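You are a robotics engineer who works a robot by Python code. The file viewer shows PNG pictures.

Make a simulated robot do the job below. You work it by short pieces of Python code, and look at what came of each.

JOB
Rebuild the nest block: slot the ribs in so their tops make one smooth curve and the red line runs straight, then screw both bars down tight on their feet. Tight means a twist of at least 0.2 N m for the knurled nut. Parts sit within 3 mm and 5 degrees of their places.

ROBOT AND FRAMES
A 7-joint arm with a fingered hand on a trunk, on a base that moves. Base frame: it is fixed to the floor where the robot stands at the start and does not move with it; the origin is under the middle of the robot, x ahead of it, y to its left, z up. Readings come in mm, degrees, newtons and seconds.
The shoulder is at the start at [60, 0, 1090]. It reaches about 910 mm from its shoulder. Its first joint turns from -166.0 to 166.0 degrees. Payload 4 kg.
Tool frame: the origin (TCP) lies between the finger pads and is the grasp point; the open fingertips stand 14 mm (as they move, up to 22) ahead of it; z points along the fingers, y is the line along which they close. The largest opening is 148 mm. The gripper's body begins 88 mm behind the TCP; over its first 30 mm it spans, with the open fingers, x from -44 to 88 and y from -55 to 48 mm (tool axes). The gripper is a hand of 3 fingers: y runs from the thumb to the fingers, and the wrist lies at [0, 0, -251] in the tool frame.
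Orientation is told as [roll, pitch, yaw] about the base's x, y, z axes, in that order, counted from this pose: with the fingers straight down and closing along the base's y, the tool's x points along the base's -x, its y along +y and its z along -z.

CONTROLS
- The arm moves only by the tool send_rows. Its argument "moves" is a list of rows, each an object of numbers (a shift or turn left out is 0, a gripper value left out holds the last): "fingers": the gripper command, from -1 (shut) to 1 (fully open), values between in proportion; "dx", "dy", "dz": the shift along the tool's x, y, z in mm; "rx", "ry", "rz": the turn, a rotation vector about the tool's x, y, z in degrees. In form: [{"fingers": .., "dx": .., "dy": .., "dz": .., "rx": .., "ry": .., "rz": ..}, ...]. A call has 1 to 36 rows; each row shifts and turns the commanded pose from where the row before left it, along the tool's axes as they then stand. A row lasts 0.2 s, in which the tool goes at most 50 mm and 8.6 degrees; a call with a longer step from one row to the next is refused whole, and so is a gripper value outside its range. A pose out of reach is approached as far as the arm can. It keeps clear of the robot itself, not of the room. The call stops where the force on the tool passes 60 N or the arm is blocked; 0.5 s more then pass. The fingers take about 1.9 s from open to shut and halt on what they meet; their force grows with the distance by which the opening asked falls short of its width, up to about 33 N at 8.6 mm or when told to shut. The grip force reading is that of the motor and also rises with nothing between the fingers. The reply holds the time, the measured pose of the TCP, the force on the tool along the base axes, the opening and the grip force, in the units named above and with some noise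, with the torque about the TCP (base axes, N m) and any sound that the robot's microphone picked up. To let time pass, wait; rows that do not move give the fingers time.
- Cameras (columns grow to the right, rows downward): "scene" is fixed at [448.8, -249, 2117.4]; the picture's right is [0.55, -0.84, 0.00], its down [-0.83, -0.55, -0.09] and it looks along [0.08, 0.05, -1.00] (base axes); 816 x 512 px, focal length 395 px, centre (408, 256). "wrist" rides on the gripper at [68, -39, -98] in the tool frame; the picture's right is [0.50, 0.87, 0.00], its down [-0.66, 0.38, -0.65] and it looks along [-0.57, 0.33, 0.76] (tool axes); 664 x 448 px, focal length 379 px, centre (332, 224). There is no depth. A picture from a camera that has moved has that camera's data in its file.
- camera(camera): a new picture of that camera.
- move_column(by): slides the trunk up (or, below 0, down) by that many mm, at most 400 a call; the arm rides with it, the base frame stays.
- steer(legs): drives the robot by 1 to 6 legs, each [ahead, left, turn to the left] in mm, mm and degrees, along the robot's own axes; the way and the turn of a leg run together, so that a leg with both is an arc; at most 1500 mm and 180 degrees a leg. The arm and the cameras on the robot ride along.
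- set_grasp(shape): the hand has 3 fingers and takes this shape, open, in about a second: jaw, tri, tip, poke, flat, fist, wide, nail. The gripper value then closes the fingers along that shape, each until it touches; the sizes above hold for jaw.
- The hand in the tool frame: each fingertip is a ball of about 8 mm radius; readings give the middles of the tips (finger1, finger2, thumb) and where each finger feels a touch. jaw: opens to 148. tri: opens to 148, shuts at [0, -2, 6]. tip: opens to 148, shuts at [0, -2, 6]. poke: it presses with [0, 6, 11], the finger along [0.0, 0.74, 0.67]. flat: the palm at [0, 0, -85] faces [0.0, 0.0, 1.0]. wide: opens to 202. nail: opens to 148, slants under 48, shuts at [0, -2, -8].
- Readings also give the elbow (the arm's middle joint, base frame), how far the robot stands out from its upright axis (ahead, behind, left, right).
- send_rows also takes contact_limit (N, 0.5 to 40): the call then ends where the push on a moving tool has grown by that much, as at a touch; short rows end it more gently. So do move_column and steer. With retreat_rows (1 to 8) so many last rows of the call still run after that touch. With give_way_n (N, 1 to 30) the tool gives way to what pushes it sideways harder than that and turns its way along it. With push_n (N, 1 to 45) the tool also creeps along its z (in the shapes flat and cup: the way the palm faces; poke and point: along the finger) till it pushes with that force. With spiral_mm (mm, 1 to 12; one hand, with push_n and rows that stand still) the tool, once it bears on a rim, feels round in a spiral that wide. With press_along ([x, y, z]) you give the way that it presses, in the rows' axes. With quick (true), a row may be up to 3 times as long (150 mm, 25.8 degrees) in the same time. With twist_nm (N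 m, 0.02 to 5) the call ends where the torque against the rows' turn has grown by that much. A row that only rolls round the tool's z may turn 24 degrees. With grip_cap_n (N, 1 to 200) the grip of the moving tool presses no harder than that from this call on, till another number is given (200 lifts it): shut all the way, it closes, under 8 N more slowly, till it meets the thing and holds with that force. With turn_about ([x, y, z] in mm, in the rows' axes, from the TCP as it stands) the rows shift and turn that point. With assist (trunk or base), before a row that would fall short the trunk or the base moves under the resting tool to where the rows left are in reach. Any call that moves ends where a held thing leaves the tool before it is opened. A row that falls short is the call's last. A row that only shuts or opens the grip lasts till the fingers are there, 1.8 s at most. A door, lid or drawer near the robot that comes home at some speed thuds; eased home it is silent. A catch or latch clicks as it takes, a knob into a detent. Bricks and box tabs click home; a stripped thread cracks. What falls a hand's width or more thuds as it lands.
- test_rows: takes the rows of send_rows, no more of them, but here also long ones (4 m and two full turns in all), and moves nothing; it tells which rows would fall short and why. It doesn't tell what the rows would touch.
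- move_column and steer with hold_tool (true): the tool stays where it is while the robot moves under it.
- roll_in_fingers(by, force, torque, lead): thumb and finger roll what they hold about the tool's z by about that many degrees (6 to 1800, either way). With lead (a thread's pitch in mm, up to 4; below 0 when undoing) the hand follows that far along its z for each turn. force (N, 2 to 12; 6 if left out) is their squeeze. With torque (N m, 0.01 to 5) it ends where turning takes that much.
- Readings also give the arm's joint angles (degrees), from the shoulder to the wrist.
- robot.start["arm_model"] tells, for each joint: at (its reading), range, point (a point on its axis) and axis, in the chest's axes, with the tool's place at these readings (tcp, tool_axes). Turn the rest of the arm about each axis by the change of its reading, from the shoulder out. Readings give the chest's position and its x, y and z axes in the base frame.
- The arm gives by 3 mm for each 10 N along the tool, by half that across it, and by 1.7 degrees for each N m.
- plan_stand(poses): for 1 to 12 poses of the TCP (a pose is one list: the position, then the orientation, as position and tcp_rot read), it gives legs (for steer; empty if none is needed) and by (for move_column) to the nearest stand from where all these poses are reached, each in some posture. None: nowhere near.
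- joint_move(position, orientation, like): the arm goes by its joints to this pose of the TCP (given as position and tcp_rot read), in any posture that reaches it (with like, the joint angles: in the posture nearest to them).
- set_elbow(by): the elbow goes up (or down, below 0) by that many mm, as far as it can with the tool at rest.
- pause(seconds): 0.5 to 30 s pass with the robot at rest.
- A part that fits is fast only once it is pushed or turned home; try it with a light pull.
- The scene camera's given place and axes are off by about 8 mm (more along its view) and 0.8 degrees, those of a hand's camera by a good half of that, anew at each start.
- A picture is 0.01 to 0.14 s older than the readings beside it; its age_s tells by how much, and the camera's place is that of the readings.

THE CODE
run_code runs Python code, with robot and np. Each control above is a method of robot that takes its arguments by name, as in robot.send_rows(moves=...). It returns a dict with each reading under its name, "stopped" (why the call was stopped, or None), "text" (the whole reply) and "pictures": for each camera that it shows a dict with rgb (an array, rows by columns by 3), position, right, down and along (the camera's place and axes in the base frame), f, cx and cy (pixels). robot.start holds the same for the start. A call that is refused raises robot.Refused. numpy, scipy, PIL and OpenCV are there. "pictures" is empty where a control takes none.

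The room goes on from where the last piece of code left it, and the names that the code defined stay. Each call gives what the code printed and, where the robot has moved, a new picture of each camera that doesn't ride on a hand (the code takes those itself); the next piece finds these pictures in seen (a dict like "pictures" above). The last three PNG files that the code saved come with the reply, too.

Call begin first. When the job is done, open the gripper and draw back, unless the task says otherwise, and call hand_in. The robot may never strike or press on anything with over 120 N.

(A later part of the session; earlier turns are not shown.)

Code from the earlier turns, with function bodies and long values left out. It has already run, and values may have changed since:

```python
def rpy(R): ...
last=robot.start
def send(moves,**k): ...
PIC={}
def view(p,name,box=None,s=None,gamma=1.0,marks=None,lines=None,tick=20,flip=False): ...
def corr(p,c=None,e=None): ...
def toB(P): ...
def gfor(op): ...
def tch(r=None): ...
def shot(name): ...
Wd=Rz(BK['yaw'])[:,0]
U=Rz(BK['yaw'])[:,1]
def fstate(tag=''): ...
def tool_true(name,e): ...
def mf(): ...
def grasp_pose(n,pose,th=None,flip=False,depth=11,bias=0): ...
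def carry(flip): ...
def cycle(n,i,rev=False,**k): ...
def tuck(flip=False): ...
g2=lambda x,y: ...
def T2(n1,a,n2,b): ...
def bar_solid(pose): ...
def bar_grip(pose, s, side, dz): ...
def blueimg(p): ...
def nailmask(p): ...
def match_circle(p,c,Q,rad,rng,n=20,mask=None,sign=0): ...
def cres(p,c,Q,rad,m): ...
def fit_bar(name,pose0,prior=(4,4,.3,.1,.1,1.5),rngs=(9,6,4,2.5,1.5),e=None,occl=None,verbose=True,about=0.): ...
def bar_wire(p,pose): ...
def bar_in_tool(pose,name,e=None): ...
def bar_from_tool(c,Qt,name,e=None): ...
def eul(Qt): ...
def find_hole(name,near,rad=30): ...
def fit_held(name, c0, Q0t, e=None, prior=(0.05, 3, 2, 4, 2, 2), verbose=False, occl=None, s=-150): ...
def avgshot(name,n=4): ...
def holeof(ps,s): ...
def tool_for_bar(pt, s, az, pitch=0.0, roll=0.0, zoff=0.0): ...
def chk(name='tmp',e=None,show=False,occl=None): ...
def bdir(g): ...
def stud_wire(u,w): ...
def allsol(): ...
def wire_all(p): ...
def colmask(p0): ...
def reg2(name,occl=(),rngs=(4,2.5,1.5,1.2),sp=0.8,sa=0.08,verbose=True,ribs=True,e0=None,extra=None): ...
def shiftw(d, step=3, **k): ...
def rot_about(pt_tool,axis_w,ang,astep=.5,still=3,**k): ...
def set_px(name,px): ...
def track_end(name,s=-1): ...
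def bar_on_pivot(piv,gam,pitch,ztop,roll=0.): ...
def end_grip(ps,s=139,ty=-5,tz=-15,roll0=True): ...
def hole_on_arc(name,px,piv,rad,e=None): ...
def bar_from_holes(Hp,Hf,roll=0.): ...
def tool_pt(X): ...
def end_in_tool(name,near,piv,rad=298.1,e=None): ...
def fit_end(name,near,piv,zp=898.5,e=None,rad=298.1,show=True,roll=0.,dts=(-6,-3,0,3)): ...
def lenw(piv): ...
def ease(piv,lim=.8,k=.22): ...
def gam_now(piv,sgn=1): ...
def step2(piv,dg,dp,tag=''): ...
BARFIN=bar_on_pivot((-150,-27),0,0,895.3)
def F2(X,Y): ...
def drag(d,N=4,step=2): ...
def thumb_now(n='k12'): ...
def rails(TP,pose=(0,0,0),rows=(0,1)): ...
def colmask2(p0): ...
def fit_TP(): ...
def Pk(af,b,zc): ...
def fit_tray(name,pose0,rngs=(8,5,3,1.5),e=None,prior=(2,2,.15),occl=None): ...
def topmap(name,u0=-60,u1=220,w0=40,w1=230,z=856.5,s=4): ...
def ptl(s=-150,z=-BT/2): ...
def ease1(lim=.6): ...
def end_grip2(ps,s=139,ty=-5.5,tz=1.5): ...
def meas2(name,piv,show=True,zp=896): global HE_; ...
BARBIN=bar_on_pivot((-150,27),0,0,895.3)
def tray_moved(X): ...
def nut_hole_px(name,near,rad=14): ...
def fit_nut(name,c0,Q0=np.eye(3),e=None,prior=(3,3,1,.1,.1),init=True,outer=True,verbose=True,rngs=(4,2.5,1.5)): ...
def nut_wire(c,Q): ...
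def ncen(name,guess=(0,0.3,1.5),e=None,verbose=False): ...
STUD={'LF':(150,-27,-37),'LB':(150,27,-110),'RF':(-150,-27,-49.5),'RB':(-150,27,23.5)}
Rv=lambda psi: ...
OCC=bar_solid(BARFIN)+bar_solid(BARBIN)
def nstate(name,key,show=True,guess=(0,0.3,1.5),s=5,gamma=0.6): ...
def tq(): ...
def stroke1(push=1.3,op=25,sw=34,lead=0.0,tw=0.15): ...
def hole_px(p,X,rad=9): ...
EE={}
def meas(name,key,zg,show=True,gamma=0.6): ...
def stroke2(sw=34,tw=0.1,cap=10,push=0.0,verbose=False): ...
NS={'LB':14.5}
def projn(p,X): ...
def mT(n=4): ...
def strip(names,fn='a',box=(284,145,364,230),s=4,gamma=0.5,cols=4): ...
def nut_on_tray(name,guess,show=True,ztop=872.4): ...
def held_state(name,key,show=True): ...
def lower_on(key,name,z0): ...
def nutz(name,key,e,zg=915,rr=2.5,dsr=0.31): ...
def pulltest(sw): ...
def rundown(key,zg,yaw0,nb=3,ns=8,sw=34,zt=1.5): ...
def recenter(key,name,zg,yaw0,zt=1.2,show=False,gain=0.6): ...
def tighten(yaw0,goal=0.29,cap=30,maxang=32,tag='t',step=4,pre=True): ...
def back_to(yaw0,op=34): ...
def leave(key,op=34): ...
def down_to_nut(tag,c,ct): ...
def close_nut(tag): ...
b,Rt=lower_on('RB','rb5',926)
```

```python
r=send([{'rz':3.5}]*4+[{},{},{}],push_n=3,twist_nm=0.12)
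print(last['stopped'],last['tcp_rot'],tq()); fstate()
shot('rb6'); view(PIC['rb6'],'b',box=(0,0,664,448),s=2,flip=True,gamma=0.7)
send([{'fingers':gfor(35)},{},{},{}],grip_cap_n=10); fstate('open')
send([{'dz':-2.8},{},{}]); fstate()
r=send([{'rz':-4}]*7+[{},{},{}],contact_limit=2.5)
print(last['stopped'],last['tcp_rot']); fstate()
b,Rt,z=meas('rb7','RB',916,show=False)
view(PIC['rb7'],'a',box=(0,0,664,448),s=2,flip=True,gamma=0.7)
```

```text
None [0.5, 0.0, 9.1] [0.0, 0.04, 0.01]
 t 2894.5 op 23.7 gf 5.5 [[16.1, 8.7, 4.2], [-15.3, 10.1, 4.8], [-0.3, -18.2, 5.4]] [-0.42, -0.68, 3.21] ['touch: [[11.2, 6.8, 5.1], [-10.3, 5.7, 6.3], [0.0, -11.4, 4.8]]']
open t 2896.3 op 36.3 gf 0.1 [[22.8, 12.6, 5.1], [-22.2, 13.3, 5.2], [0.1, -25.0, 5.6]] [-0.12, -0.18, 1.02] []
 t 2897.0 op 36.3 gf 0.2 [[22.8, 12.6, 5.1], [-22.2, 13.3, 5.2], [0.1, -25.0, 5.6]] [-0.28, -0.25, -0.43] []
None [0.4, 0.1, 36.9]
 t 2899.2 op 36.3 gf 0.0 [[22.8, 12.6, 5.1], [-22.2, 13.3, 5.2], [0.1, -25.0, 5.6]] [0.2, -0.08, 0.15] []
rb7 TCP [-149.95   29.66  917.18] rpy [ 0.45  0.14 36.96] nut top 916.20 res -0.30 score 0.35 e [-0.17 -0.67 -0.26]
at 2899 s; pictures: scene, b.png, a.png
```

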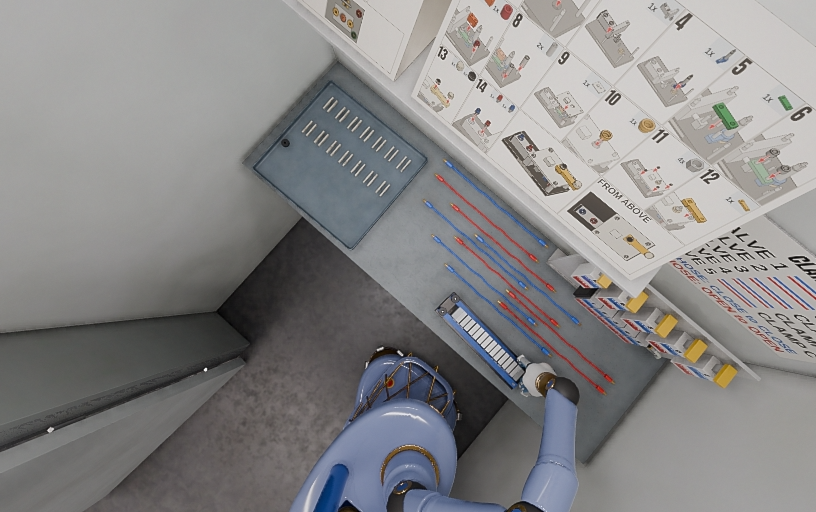

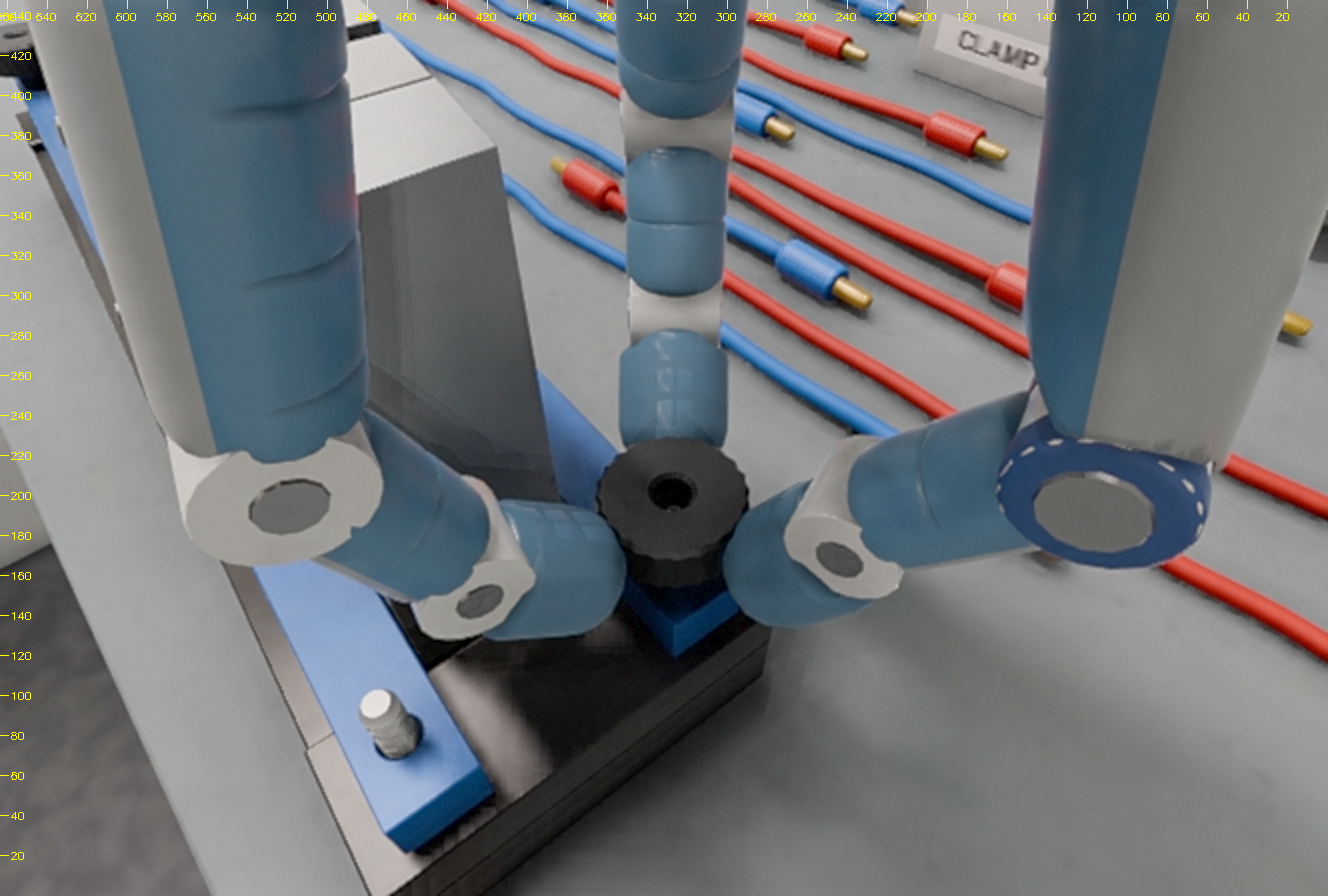

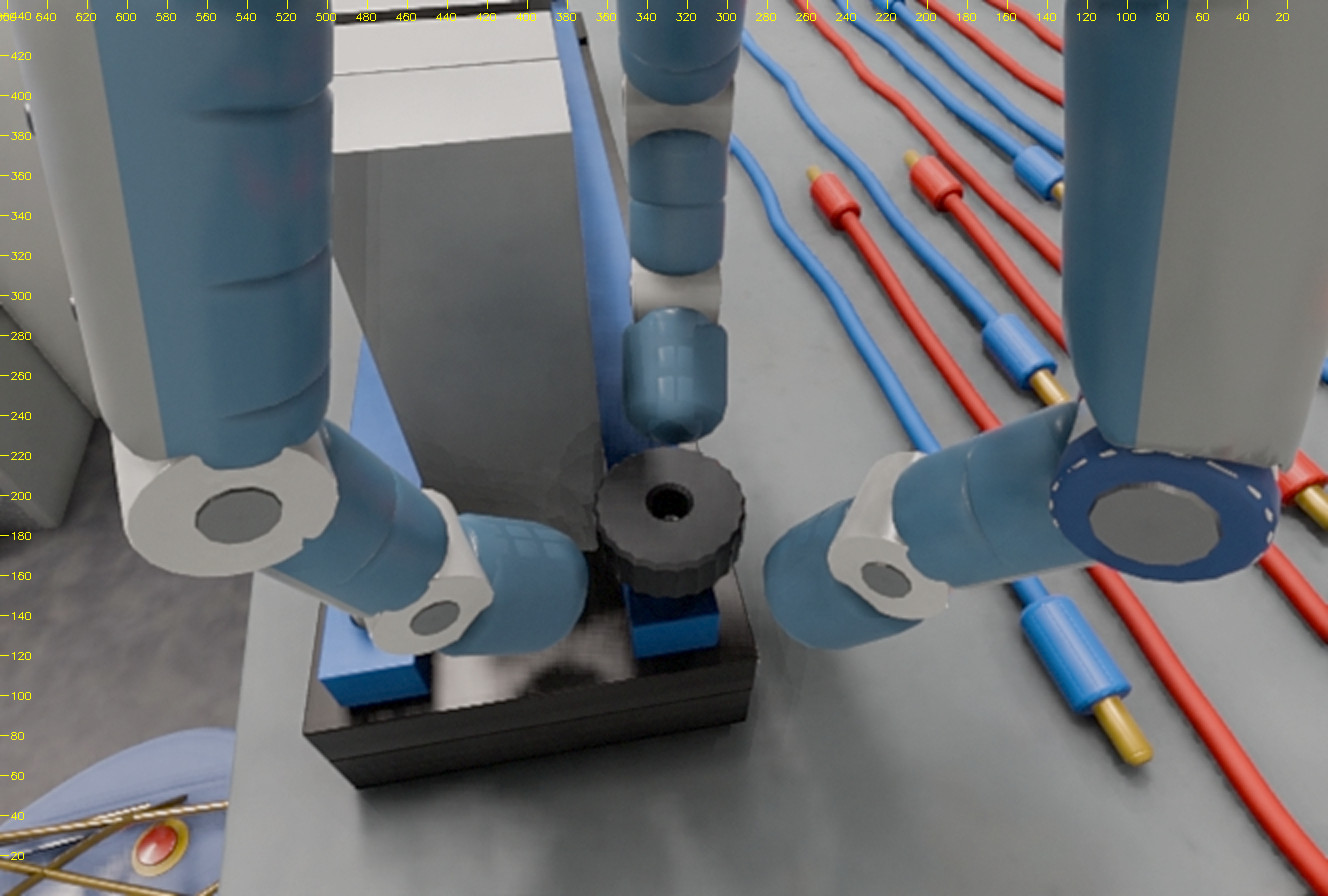

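```python
shiftw(-1.9*Wd,step=3)
b,Rt,z=meas('rb8','RB',916,show=False)
send([{'fingers':-1},{},{},{}],grip_cap_n=10); fstate('closed')
b,Rt=held_state('rb9','RB',show=False)
strip(['rb5','rb7','rb8','rb9'],cols=2,s=5,box=(274,135,374,240))
```

```text
rb8 TCP [-150.71   27.14  916.99] rpy [ 0.42  0.1  36.92] nut top 915.70 res -0.30 score 0.47 e [ 0.97 -0.21 -1.38]
closed t 2901.9 op 23.6 gf 6.5 [[14.3, 8.5, 5.4], [-15.8, 10.2, 5.1], [0.6, -17.4, 5.4]] [0.25, -0.27, 0.12] ['touch: [[10.2, 6.4, 5.1], [-11.5, 6.7, 5.1], [1.5, -12.7, 5.3]]']
reg 116 42 med 0.19 [ 1.19 -0.28 -1.32  0.01 -0.04 -0.01] sd [0.27 0.2  0.12 0.07 0.07 0.08]
rb9 TCP [-150.8    27.61  916.73] rpy [ 0.39  0.09 36.94] hole px [324.29 199.79] 0.76
at 2902 s; pictures: scene, a.png
```

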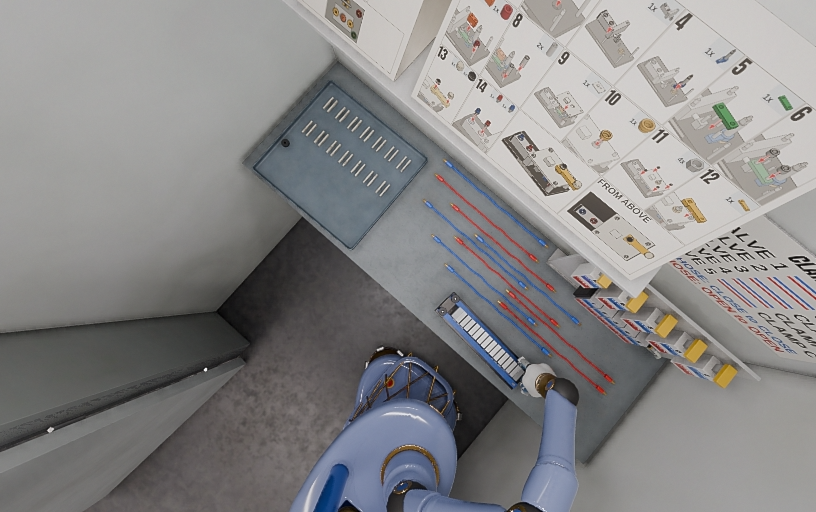

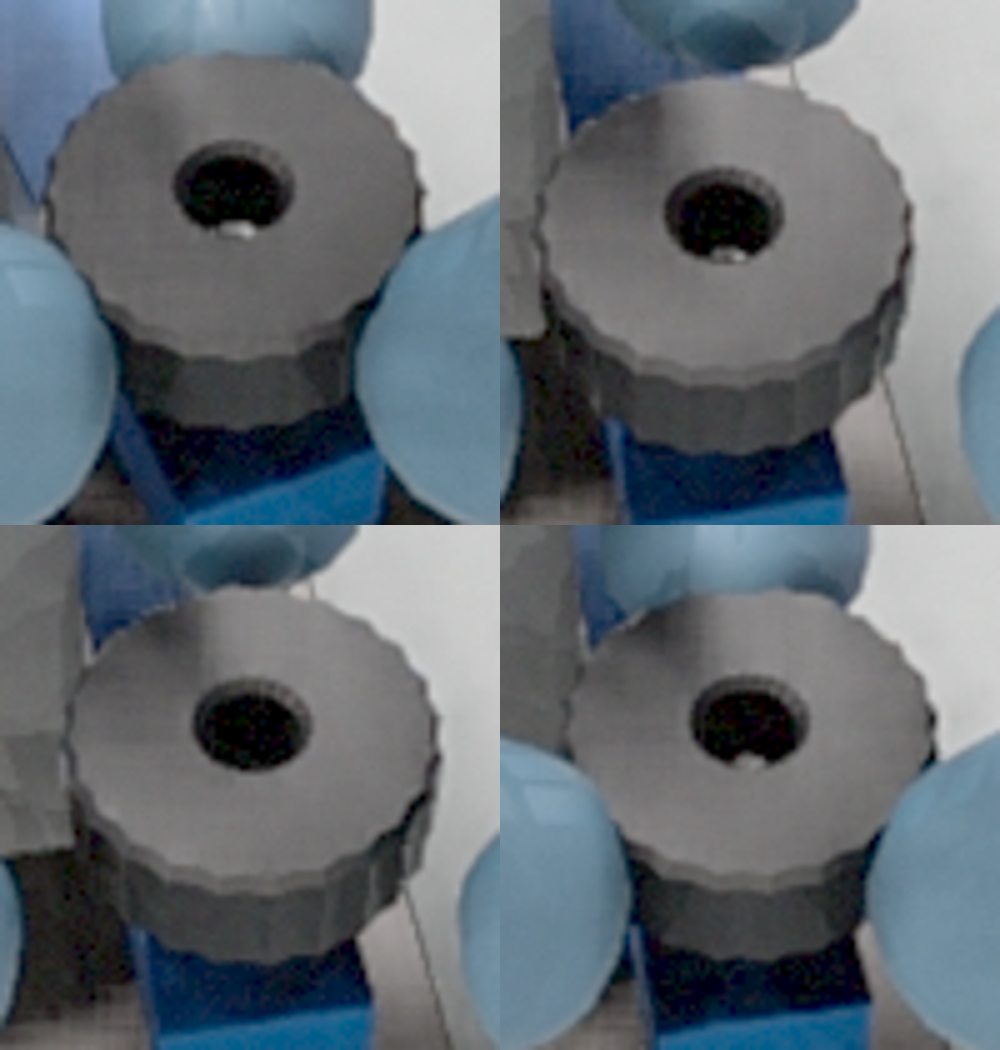

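```python
NS['RB']=0.5
for i in range(10):
    st=stroke2(29,push=1.7,verbose=True); NS['RB']+=1
    if st: break
if not st:
    zg=recenter('RB','rb10',915.3,37,zt=1.2,show=True)
    pz=pulltest(29)
```

```text
grip (6.9, 1) turn 28.7 None F [0.3, -0.6, 3.4] T [0.01, -0.01, 0.02] gf 10.0
  grip (6.8, 1) turn 29.0 None F [-0.1, 0.3, 2.8] T [0.0, -0.02, 0.02] gf 10.3
  grip (7.0, 1) turn 29.0 None F [0.9, -1.9, 0.2] T [-0.01, -0.03, 0.04] gf 9.8
  grip (7.3, 1) turn 28.9 None F [0.8, 1.5, 0.0] T [0.04, -0.01, 0.06] gf 7.6
  grip (6.9, 1) turn 29.1 None F [2.7, 1.6, 1.8] T [0.02, -0.02, 0.01] gf 10.1
  grip (6.4, 1) turn 29.2 None F [0.8, -1.6, 0.6] T [-0.02, 0.0, 0.02] gf 10.0
  grip (7.1, 1) turn 28.8 None F [2.9, 0.8, 2.2] T [0.04, -0.06, 0.0] gf 10.6
  grip (7.0, 1) turn 29.0 None F [0.0, 0.9, 0.5] T [0.02, -0.04, 0.04] gf 7.6
  grip (6.7, 1) turn 28.7 None F [2.6, 2.1, 0.6] T [0.0, -0.01, 0.05] gf 9.8
  grip (7.2, 1) turn 29.1 None F [1.7, 3.0, 2.1] T [0.04, 0.0, 0.03] gf 10.2
rb10 TCP [-151.76   26.87  916.18] rpy [ 0.29  0.04 37.36] nut top 912.80 res -0.30 score 0.42 e [ 0.42 -0.1   0.53]
pull [ 0.03 -0.26  0.44] [-1.71 -1.72 -3.63] [-1.32 -0.72  0.17]
at 2958 s; pictures: scene, a.png
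```

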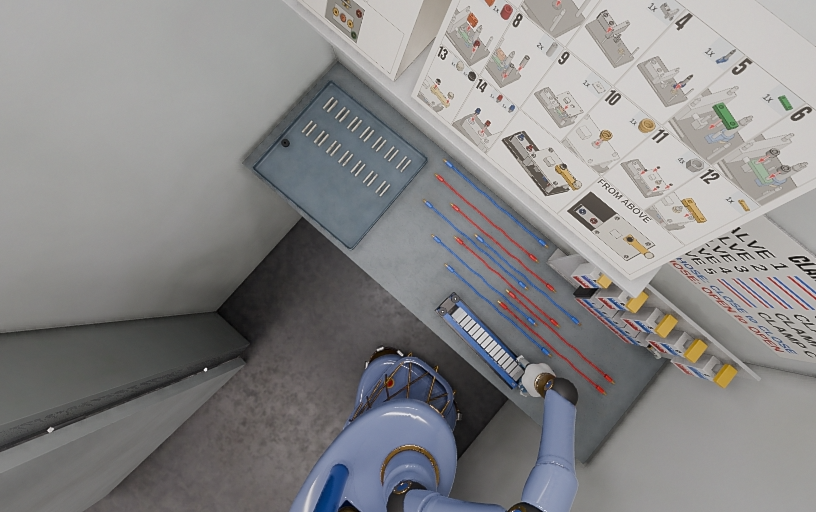

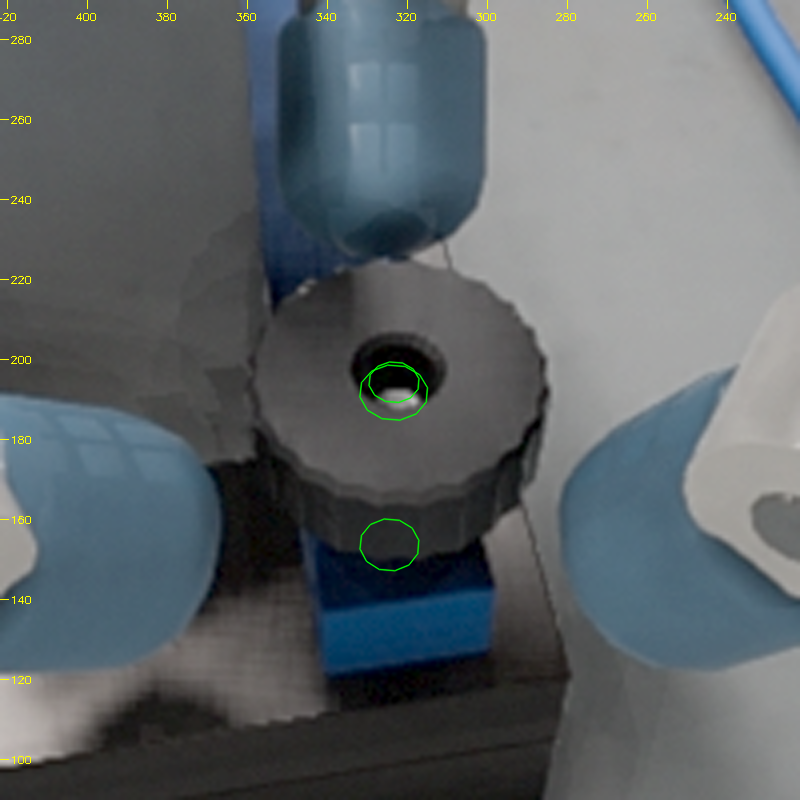

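```python
pc=corr(PIC['rb10'],None,EE['rb10'])
view(pc,'b',box=(0,0,664,448),s=2,flip=True,gamma=0.7,lines=wire_all(pc)+stud_wire(-150,27)+stud_wire(-150,-27))
b,Rt,z=meas('rb11','RB',915,show=False)
pc=corr(PIC['rb11'],None,EE['rb11'])
view(pc,'a',box=(0,0,664,448),s=2,flip=True,gamma=0.7,lines=wire_all(pc)+stud_wire(-150,27)+stud_wire(-150,-27))
print(toB(tool_true('rb10',np.zeros(6))[0]),toB(tool_true('rb11',np.zeros(6))[0]))
```

```text
rb11 TCP [-149.64   26.86  915.49] rpy [ 0.36  0.06 36.79] nut top 914.70 res -0.30 score 0.48 e [-0.65  0.4  -0.09]
[-151.75   26.43  915.65] [-149.96   27.62  915.53]
at 2958 s; pictures: b.png, a.png
```

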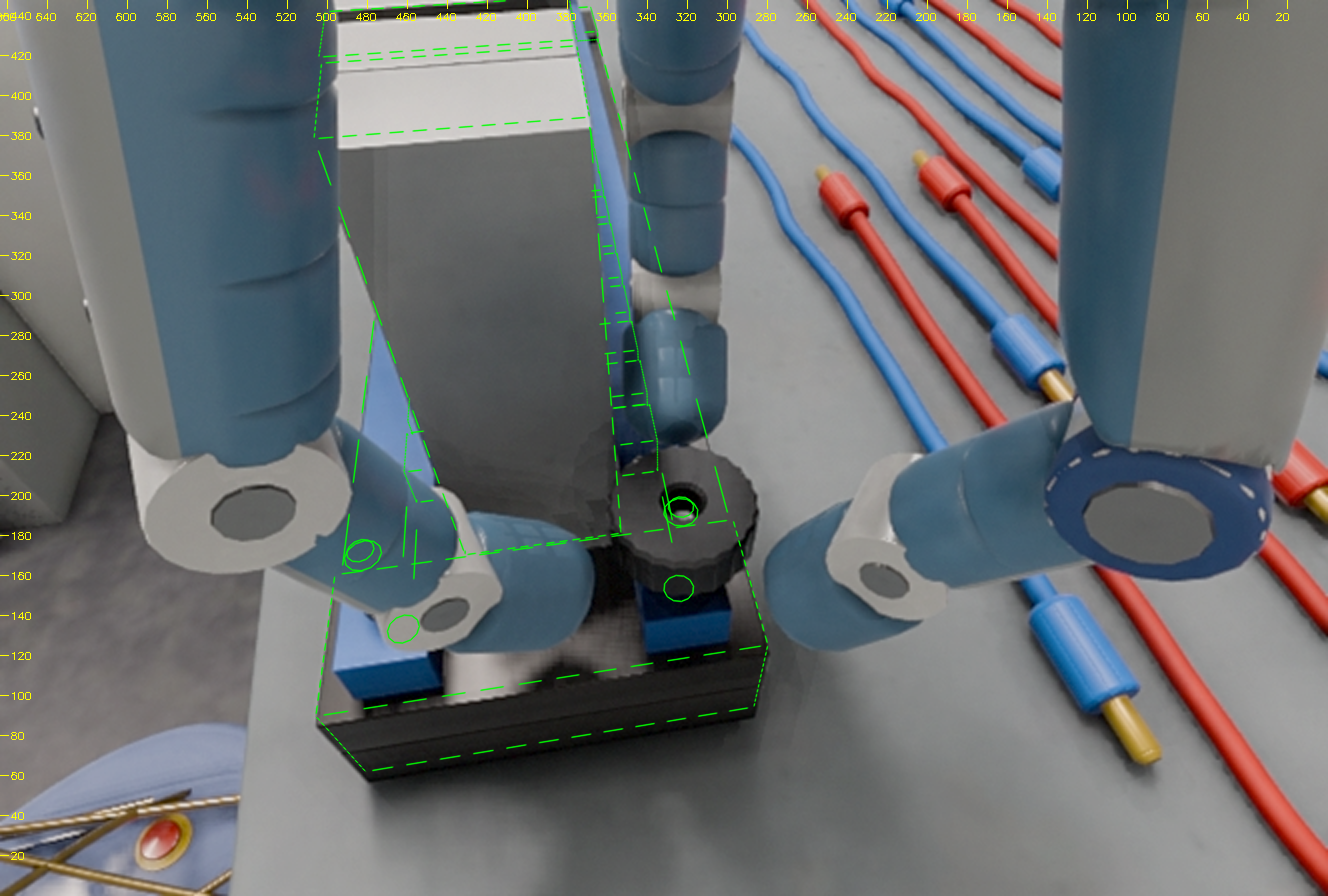

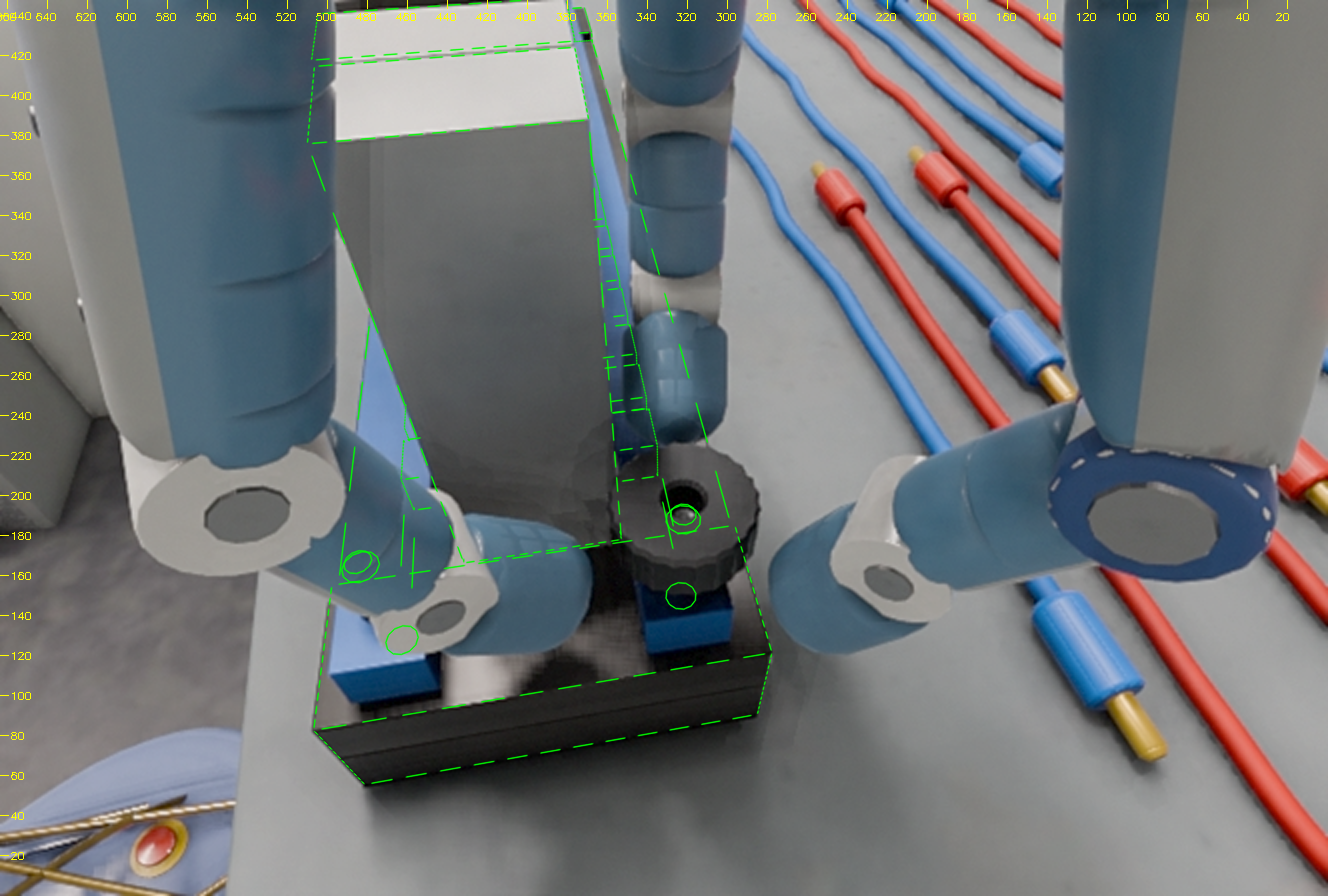

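```python
def meas(name,key,zg,show=True,gamma=0.6):
    u,w,psi=STUD[key]
    shot(name); best=None
    for e0 in [None,np.r_[1.8*U,0,0,0],np.r_[-1.8*U,0,0,0],np.r_[1.8*Wd,0,0,0],np.r_[-1.8*Wd,0,0,0]]:
        e,m=reg2(name,occl=OCC,rngs=(7,4,2.5,1.5,1.2),verbose=False,e0=e0)
        z,d,q,s=nutz(name,key,e,zg)
        if best is None or abs(z-zg)<abs(best[0]-zg): best=(z,d,s,e)
        if abs(z-zg)<0.8: break
    z,d,s,e=best; EE[name]=e
    Pt,Rt=tool_true(name,e)
    print(name,'TCP',toB(Pt),'rpy',rpy(Rt),'nut top %.2f (guess %.2f) res %.2f score %.2f'%(z,zg,d,s),'e',e[:3])
    pc=corr(PIC[name],None,e)
    if show: view(pc,'a',box=(222,90,422,290),s=4,flip=True,gamma=gamma,lines=stud_wire(u,w))
    return toB(Pt),Rt,z
def recenter(key,name,zg,yaw0,zt=1.2,show=False,gain=0.6):
    u,w,_=STUD[key]
    b,Rt,z=meas(name,key,zg,show)
    if abs(z-zg)>1.2: print('  implausible, no correction'); return zg
    z=0.5*(z+zg)
    d=(u-b[0])*U+(w-b[1])*Wd+np.array([0,0,z+zt-b[2]])
    dy=(rpy(Rt)[2]-yaw0+180)%360-180
    assert np.linalg.norm(d)<5 and abs(dy)<8,(d,dy)
    if np.linalg.norm(d)>0.6 or abs(dy)>0.6:
        dt=Rt.T@d*gain
        send([{'dx':dt[0],'dy':dt[1],'dz':dt[2],'rz':dy},{}])
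    return z
zg,st=rundown('RB',914.9,37,nb=4,sw=29,zt=1.0); print(zg,st); fstate()
```

```text
grip (10.0, 1) turn 29.2 None F [1.9, -2.6, 0.8] T [-0.06, -0.05, 0.02] gf 9.8
RB_18 TCP [-149.78   27.17  914.85] rpy [ 0.4  -0.   37.05] nut top 914.16 (guess 914.26) res -0.30 score 0.45 e [ 0.02 -0.86  1.17]
  grip (6.0, 1) turn 29.2 None F [-0.3, -0.3, 0.3] T [-0.01, 0.0, 0.05] gf 7.0
RB_26 TCP [-149.66   27.49  915.57] rpy [ 0.18  0.1  36.97] nut top 913.66 (guess 913.56) res -0.30 score 0.43 e [ 0.08 -0.57 -0.23]
  grip (9.5, 1) turn 29.1 None F [0.8, -2.6, 0.9] T [-0.06, -0.01, 0.05] gf 10.2
RB_34 TCP [-149.8    25.97  914.52] rpy [ 0.45 -0.   36.93] nut top 912.77 (guess 912.97) res -0.30 score 0.49 e [ 0.03 -0.11  0.42]
  grip (7.0, 1) turn 28.9 None F [-0.2, 1.0, 0.6] T [0.01, 0.04, 0.03] gf 10.0
  grip (10.0, 1) turn 29.4 None F [3.3, -0.3, 0.3] T [-0.03, 0.0, 0.11] gf 10.1
stopped after 39.5 torque
912.8666666666667 torque
 t 3099.4 op 21.1 gf 10.1 [[16.1, 8.5, 5.7], [-15.3, 8.2, 6.0], [0.1, -18.9, 6.4]] [2.99, -0.23, -0.04] ['touch: [[11.5, 7.0, 4.8], [-10.8, 4.8, 5.0], [1.0, -13.7, 6.2]]']
at 3099 s; pictures: scene
```

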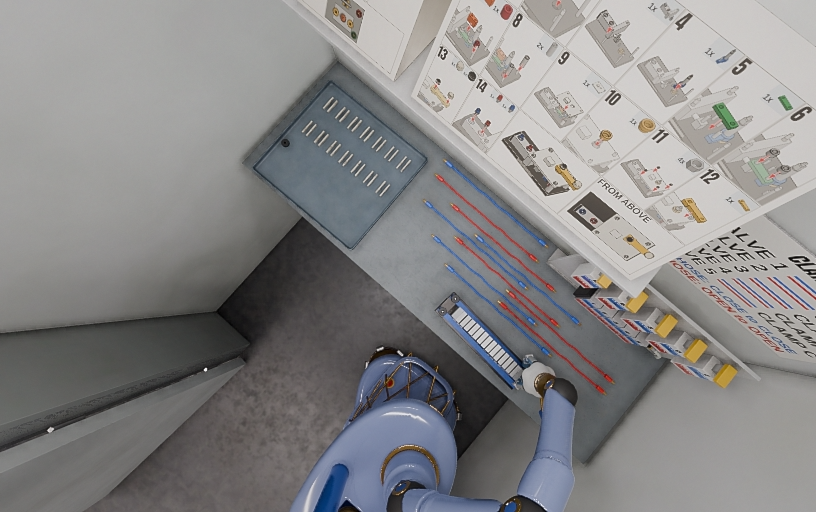

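```python
print(mT(6)); fstate()
back_to(37,op=35)
zg=recenter('RB','rb12',912.45,37,zt=1.0,show=True)
for i in range(3):
    st=stroke2(29,verbose=True); NS['RB']+=1
    if st: break
```

```text
[-0.   -0.02  0.07]
 t 3101.3 op 21.2 gf 10.1 [[16.1, 8.5, 5.7], [-15.3, 8.2, 6.0], [0.0, -18.2, 6.2]] [1.27, -0.37, -0.22] ['touch: [[11.1, 7.0, 5.3], [-11.4, 4.7, 7.1], [1.3, -13.0, 6.0]]']
rb12 TCP [-149.61   28.1   914.11] rpy [ 0.23 -0.13 37.25] nut top 912.45 (guess 912.45) res -0.30 score 0.48 e [1.17 0.49 0.09]
  grip (7.1, 1) turn 29.2 None F [0.5, 0.8, 0.6] T [0.04, -0.03, 0.05] gf 9.9
  grip (6.9, 1) turn 28.6 None F [0.7, 0.8, -0.2] T [0.04, -0.03, 0.08] gf 10.3
  grip (7.3, 1) turn 28.5 None F [0.1, 0.0, -0.3] T [-0.01, -0.01, 0.05] gf 9.7
at 3119 s; pictures: scene, a.png
```

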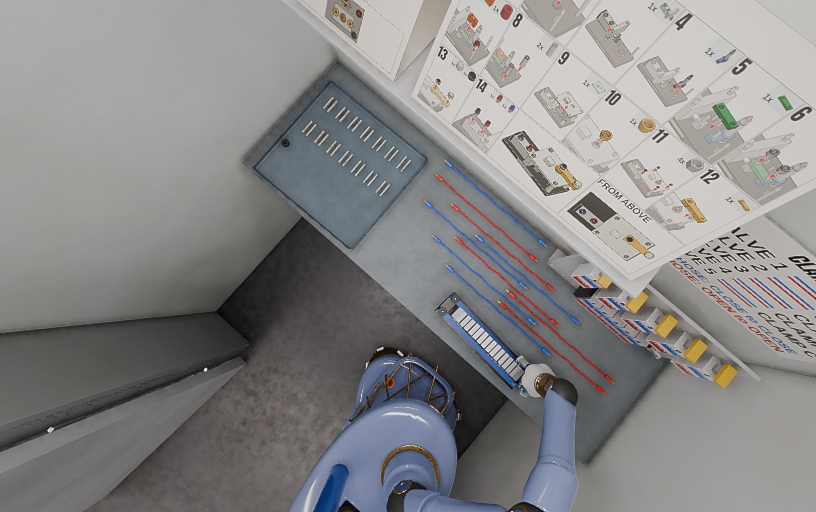

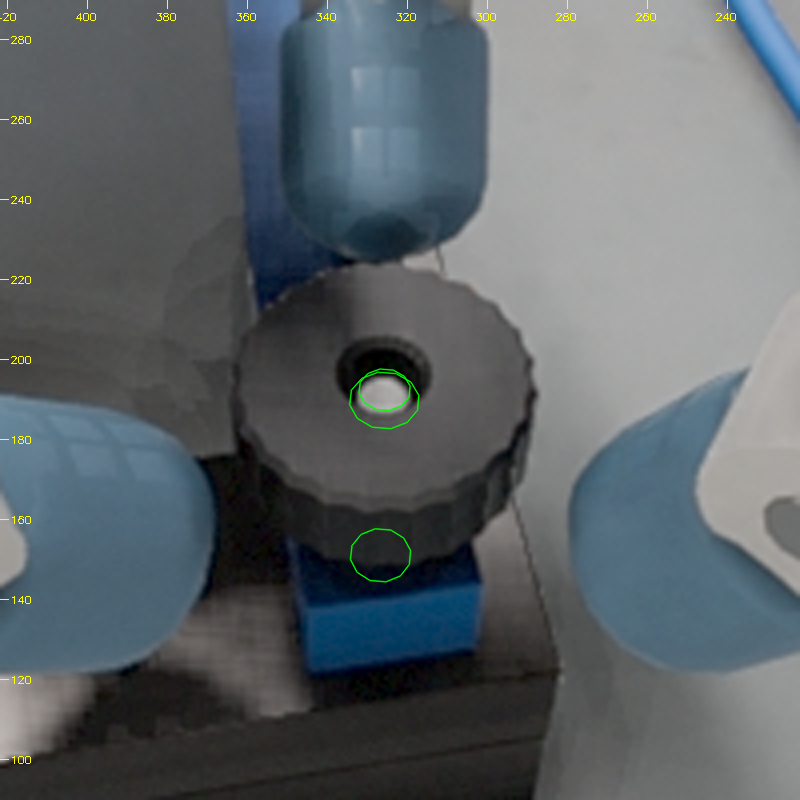

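```python
def stroke2(sw=34,tw=0.11,cap=12,push=0.0,verbose=False,op=35):
    send([{'fingers':-1},{}],grip_cap_n=cap)
    if len(tch())==0 or last['gripper_force']<cap*0.5:
        send([{},{},{}])
    a=(last['gripper_force'],len(tch()))
    y0=last['tcp_rot'][2]
    send(([{'dz':push}] if push else [])+[{'rz':sw/4}]*4+[{},{}],twist_nm=tw)
    st=last['stopped']; Tz=last['torque'][2]
    if not st and Tz>0.1: Tz=mT(3)[2]
    dy=(y0-last['tcp_rot'][2]+180)%360-180
    if verbose or st or abs(Tz)>0.08: print('  grip',a,'turn %.1f'%dy,st,'F',last['force'],'Tz %.2f'%Tz,'gf',last['gripper_force'])
    if st or Tz>0.1: return st or 'torque'
    send([{'fingers':gfor(op)},{'dz':-push},{'rz':-sw/2},{'rz':-sw/2},{}])
    if tch(): print('   touch after return',tch())
zg,st=rundown('RB',912.2,37,nb=3,sw=29,zt=1.0); print(zg,st); fstate()
```

```text
grip (8.1, 1) turn 28.8 None F [2.0, -0.1, -0.7] Tz 0.09 gf 11.9
  grip (12.1, 1) turn 28.9 None F [2.4, 3.3, -0.7] Tz 0.10 gf 11.6
stopped after 44.5 torque
912.2 torque
 t 3129.1 op 20.6 gf 11.6 [[14.0, 8.2, 5.1], [-16.1, 8.8, 6.4], [-0.2, -18.7, 5.8]] [1.96, 1.74, -0.19] ['touch: [[9.5, 5.0, 5.2], [-12.5, 5.8, 5.7], [0.1, -13.4, 5.3]]']
at 3129 s; pictures: scene
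```

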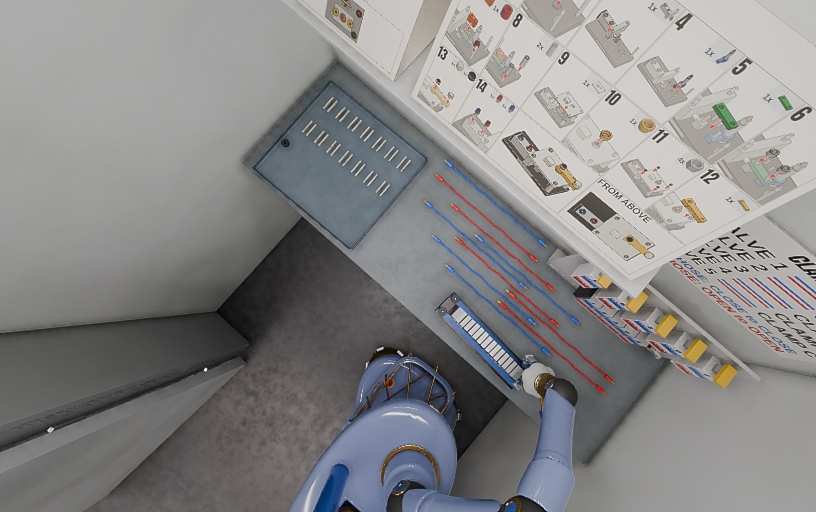

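```python
back_to(37,op=35)
b,Rt,z=meas('rb13','RB',912.1,show=False)
pc=corr(PIC['rb13'],None,EE['rb13'])
view(pc,'a',box=(270,70,520,230),s=5,flip=True,gamma=0.6,lines=bar_wire(pc,BARBIN)+bar_wire(pc,BARFIN))
pc=corr(PIC['rb2'],None,EE['rb2'])
view(pc,'b',box=(270,20,520,200),s=5,flip=True,gamma=0.6,lines=bar_wire(pc,BARBIN)+bar_wire(pc,BARFIN))
print(BARBIN,BARFIN)
```

```text
rb13 TCP [-150.44   26.42  914.35] rpy [ 0.37  0.09 37.07] nut top 912.20 (guess 912.10) res -0.30 score 0.48 e [-0.64 -0.51 -0.79]
[ 472.66 -529.09  895.3     0.      0.     76.97] [ 420.05 -516.92  895.3     0.      0.     76.97]
at 3132 s; pictures: scene, a.png, b.png
```

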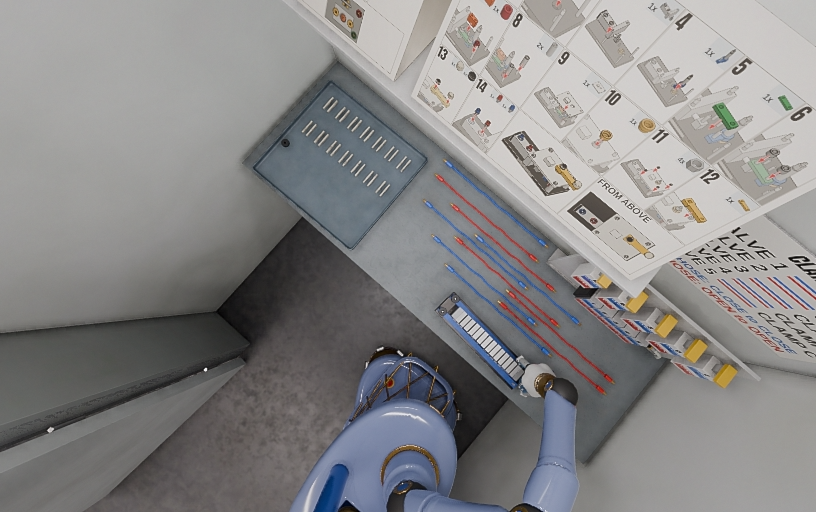

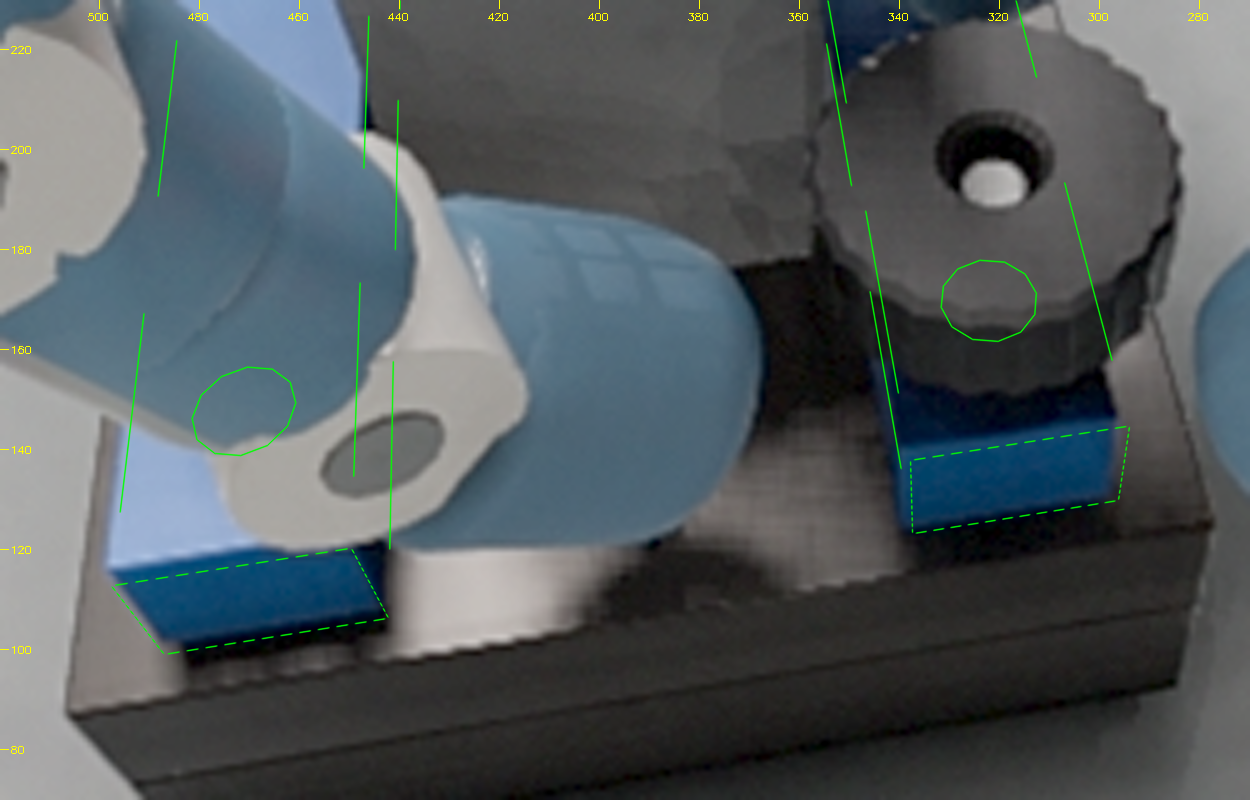

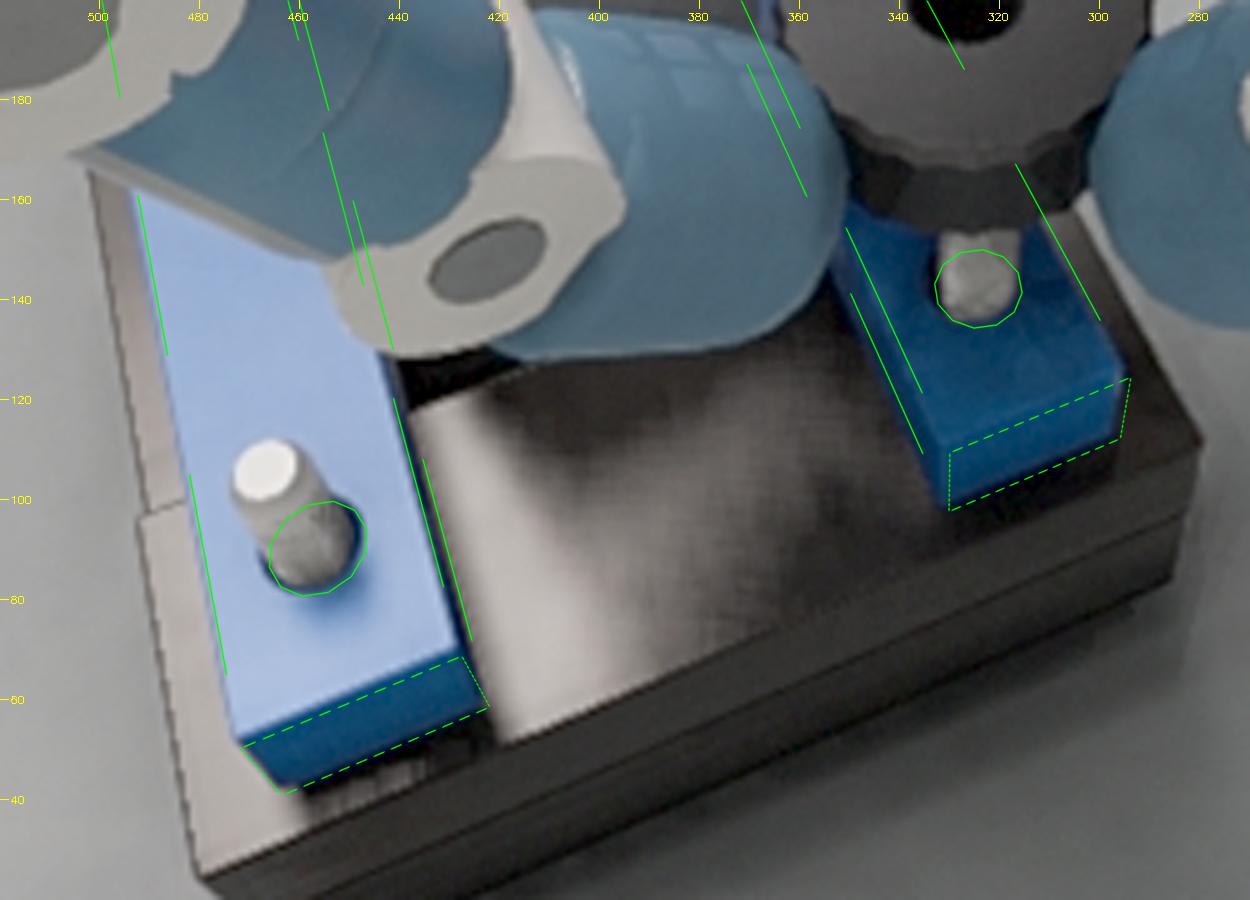

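```python
def stroke3(sw,cap=22,tw=0.24,op=35,goal=0.2):
    send([{'fingers':-1},{},{},{},{}],grip_cap_n=cap)
    y0=last['tcp_rot'][2]
    send([{'rz':sw/8}]*8+[{},{}],twist_nm=tw); st=last['stopped']; f=last['force']
    dy=(y0-last['tcp_rot'][2]+180)%360-180
    T_=mT(4)
    print('  turn %.1f'%dy,'Tz %.3f'%T_[2],'F',mf(),'gf',last['gripper_force'],st or '')
    if st or T_[2]>goal: return st or 'goal'
    send([{'fingers':gfor(op)},{},{'rz':-sw/2},{'rz':-sw/2},{}])
    if tch(): print('   touch after return',tch())
shiftw(0.3*U+0.3*Wd+np.array([0,0,-0.9]),step=3)
for i in range(6):
    st=stroke3(29); NS['RB']+=1
    if st: break
if not st: zg=recenter('RB','rb14',911.7,37,zt=0.9,show=True)
```

```text
turn 29.0 Tz 0.117 F [-0.22 -1.22 -0.24] gf 22.0 
  turn 28.7 Tz 0.118 F [ 1.48  1.94 -0.09] gf 21.6 
  turn 28.8 Tz 0.122 F [-2.26  2.3   0.26] gf 21.7 
  turn 28.7 Tz 0.155 F [0.06 1.5  0.39] gf 22.2 
  turn 28.7 Tz 0.148 F [ 3.58 -1.05 -0.02] gf 22.8 
  turn 28.6 Tz 0.102 F [-1.47  2.88  0.31] gf 22.1 
rb14 TCP [-149.51   26.62  912.64] rpy [ 0.17 -0.2  37.01] nut top 912.10 (guess 911.70) res -0.15 score 0.49 e [ 1.48 -1.04 -0.31]
at 3181 s; pictures: scene, a.png
```

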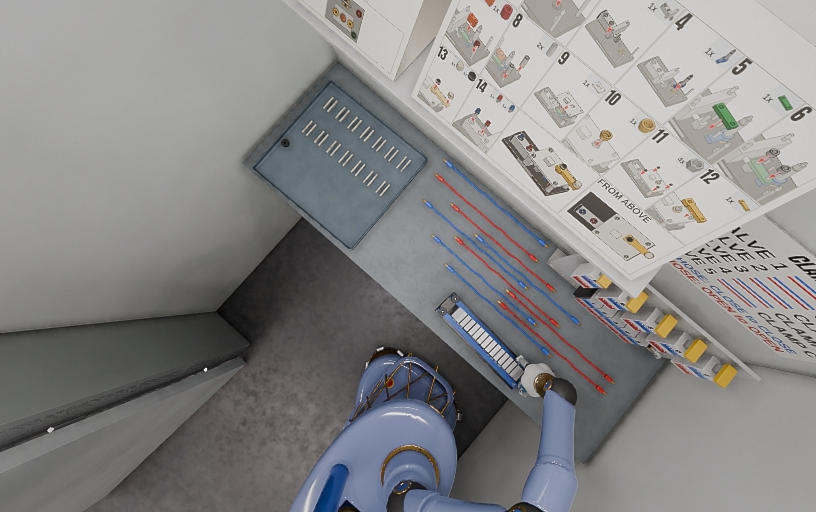

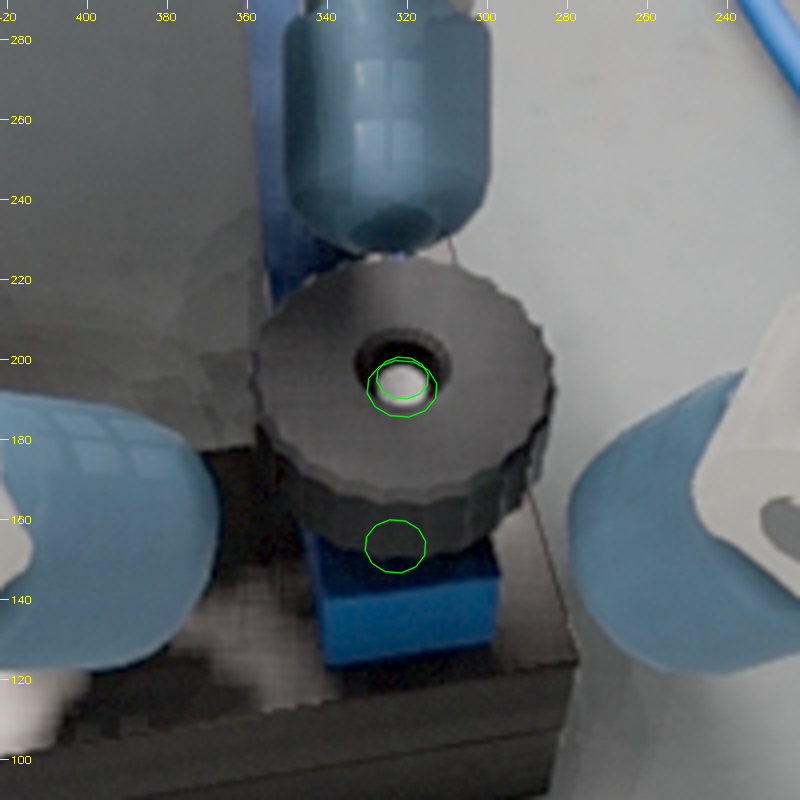

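```python
print(tighten(37,goal=0.29,cap=26,maxang=28,pre=False))
```

```text
closed t 3186.1 op 22.9 gf 26.3 [[13.8, 8.9, 5.1], [-15.2, 6.6, 4.6], [0.1, -18.0, 4.7]] [0.24, -0.88, 0.33] ['touch: [[9.5, 5.6, 4.7], [-11.5, 5.8, 5.0], [-0.6, -13.8, 4.9]]']
Tfree [0. 0. 0.] T0 [-0.01 -0.01 -0.09]
33.2 [ 0.01 -0.01 -0.  ] 26.2 [-0.19 -0.05 -0.32] [437.1, -675.1, 912.0] 
29.3 [0.   0.   0.09] 25.8 [-0.89  1.08 -3.43] [438.3, -674.8, 912.5] 
25.1 [ 0.   -0.    0.13] 26.0 [-1.77  0.4  -0.05] [438.3, -674.7, 912.3] 
21.2 [-0.01  0.    0.11] 26.0 [-1.54  0.6  -0.19] [438.2, -674.6, 912.4] 
17.5 [-0.01  0.01  0.12] 26.3 [-2.18  2.28 -2.46] [438.4, -674.7, 912.6] 
13.5 [0.   0.01 0.12] 25.3 [-0.81  3.22 -0.44] [438.3, -675.1, 912.4] 
9.1 [ 0.01 -0.    0.11] 26.2 [-0.39  2.26 -2.87] [438.3, -675.2, 912.7] 
(np.float64(0.1115), np.float64(0.1315))
at 3211 s; pictures: scene, a.png
```

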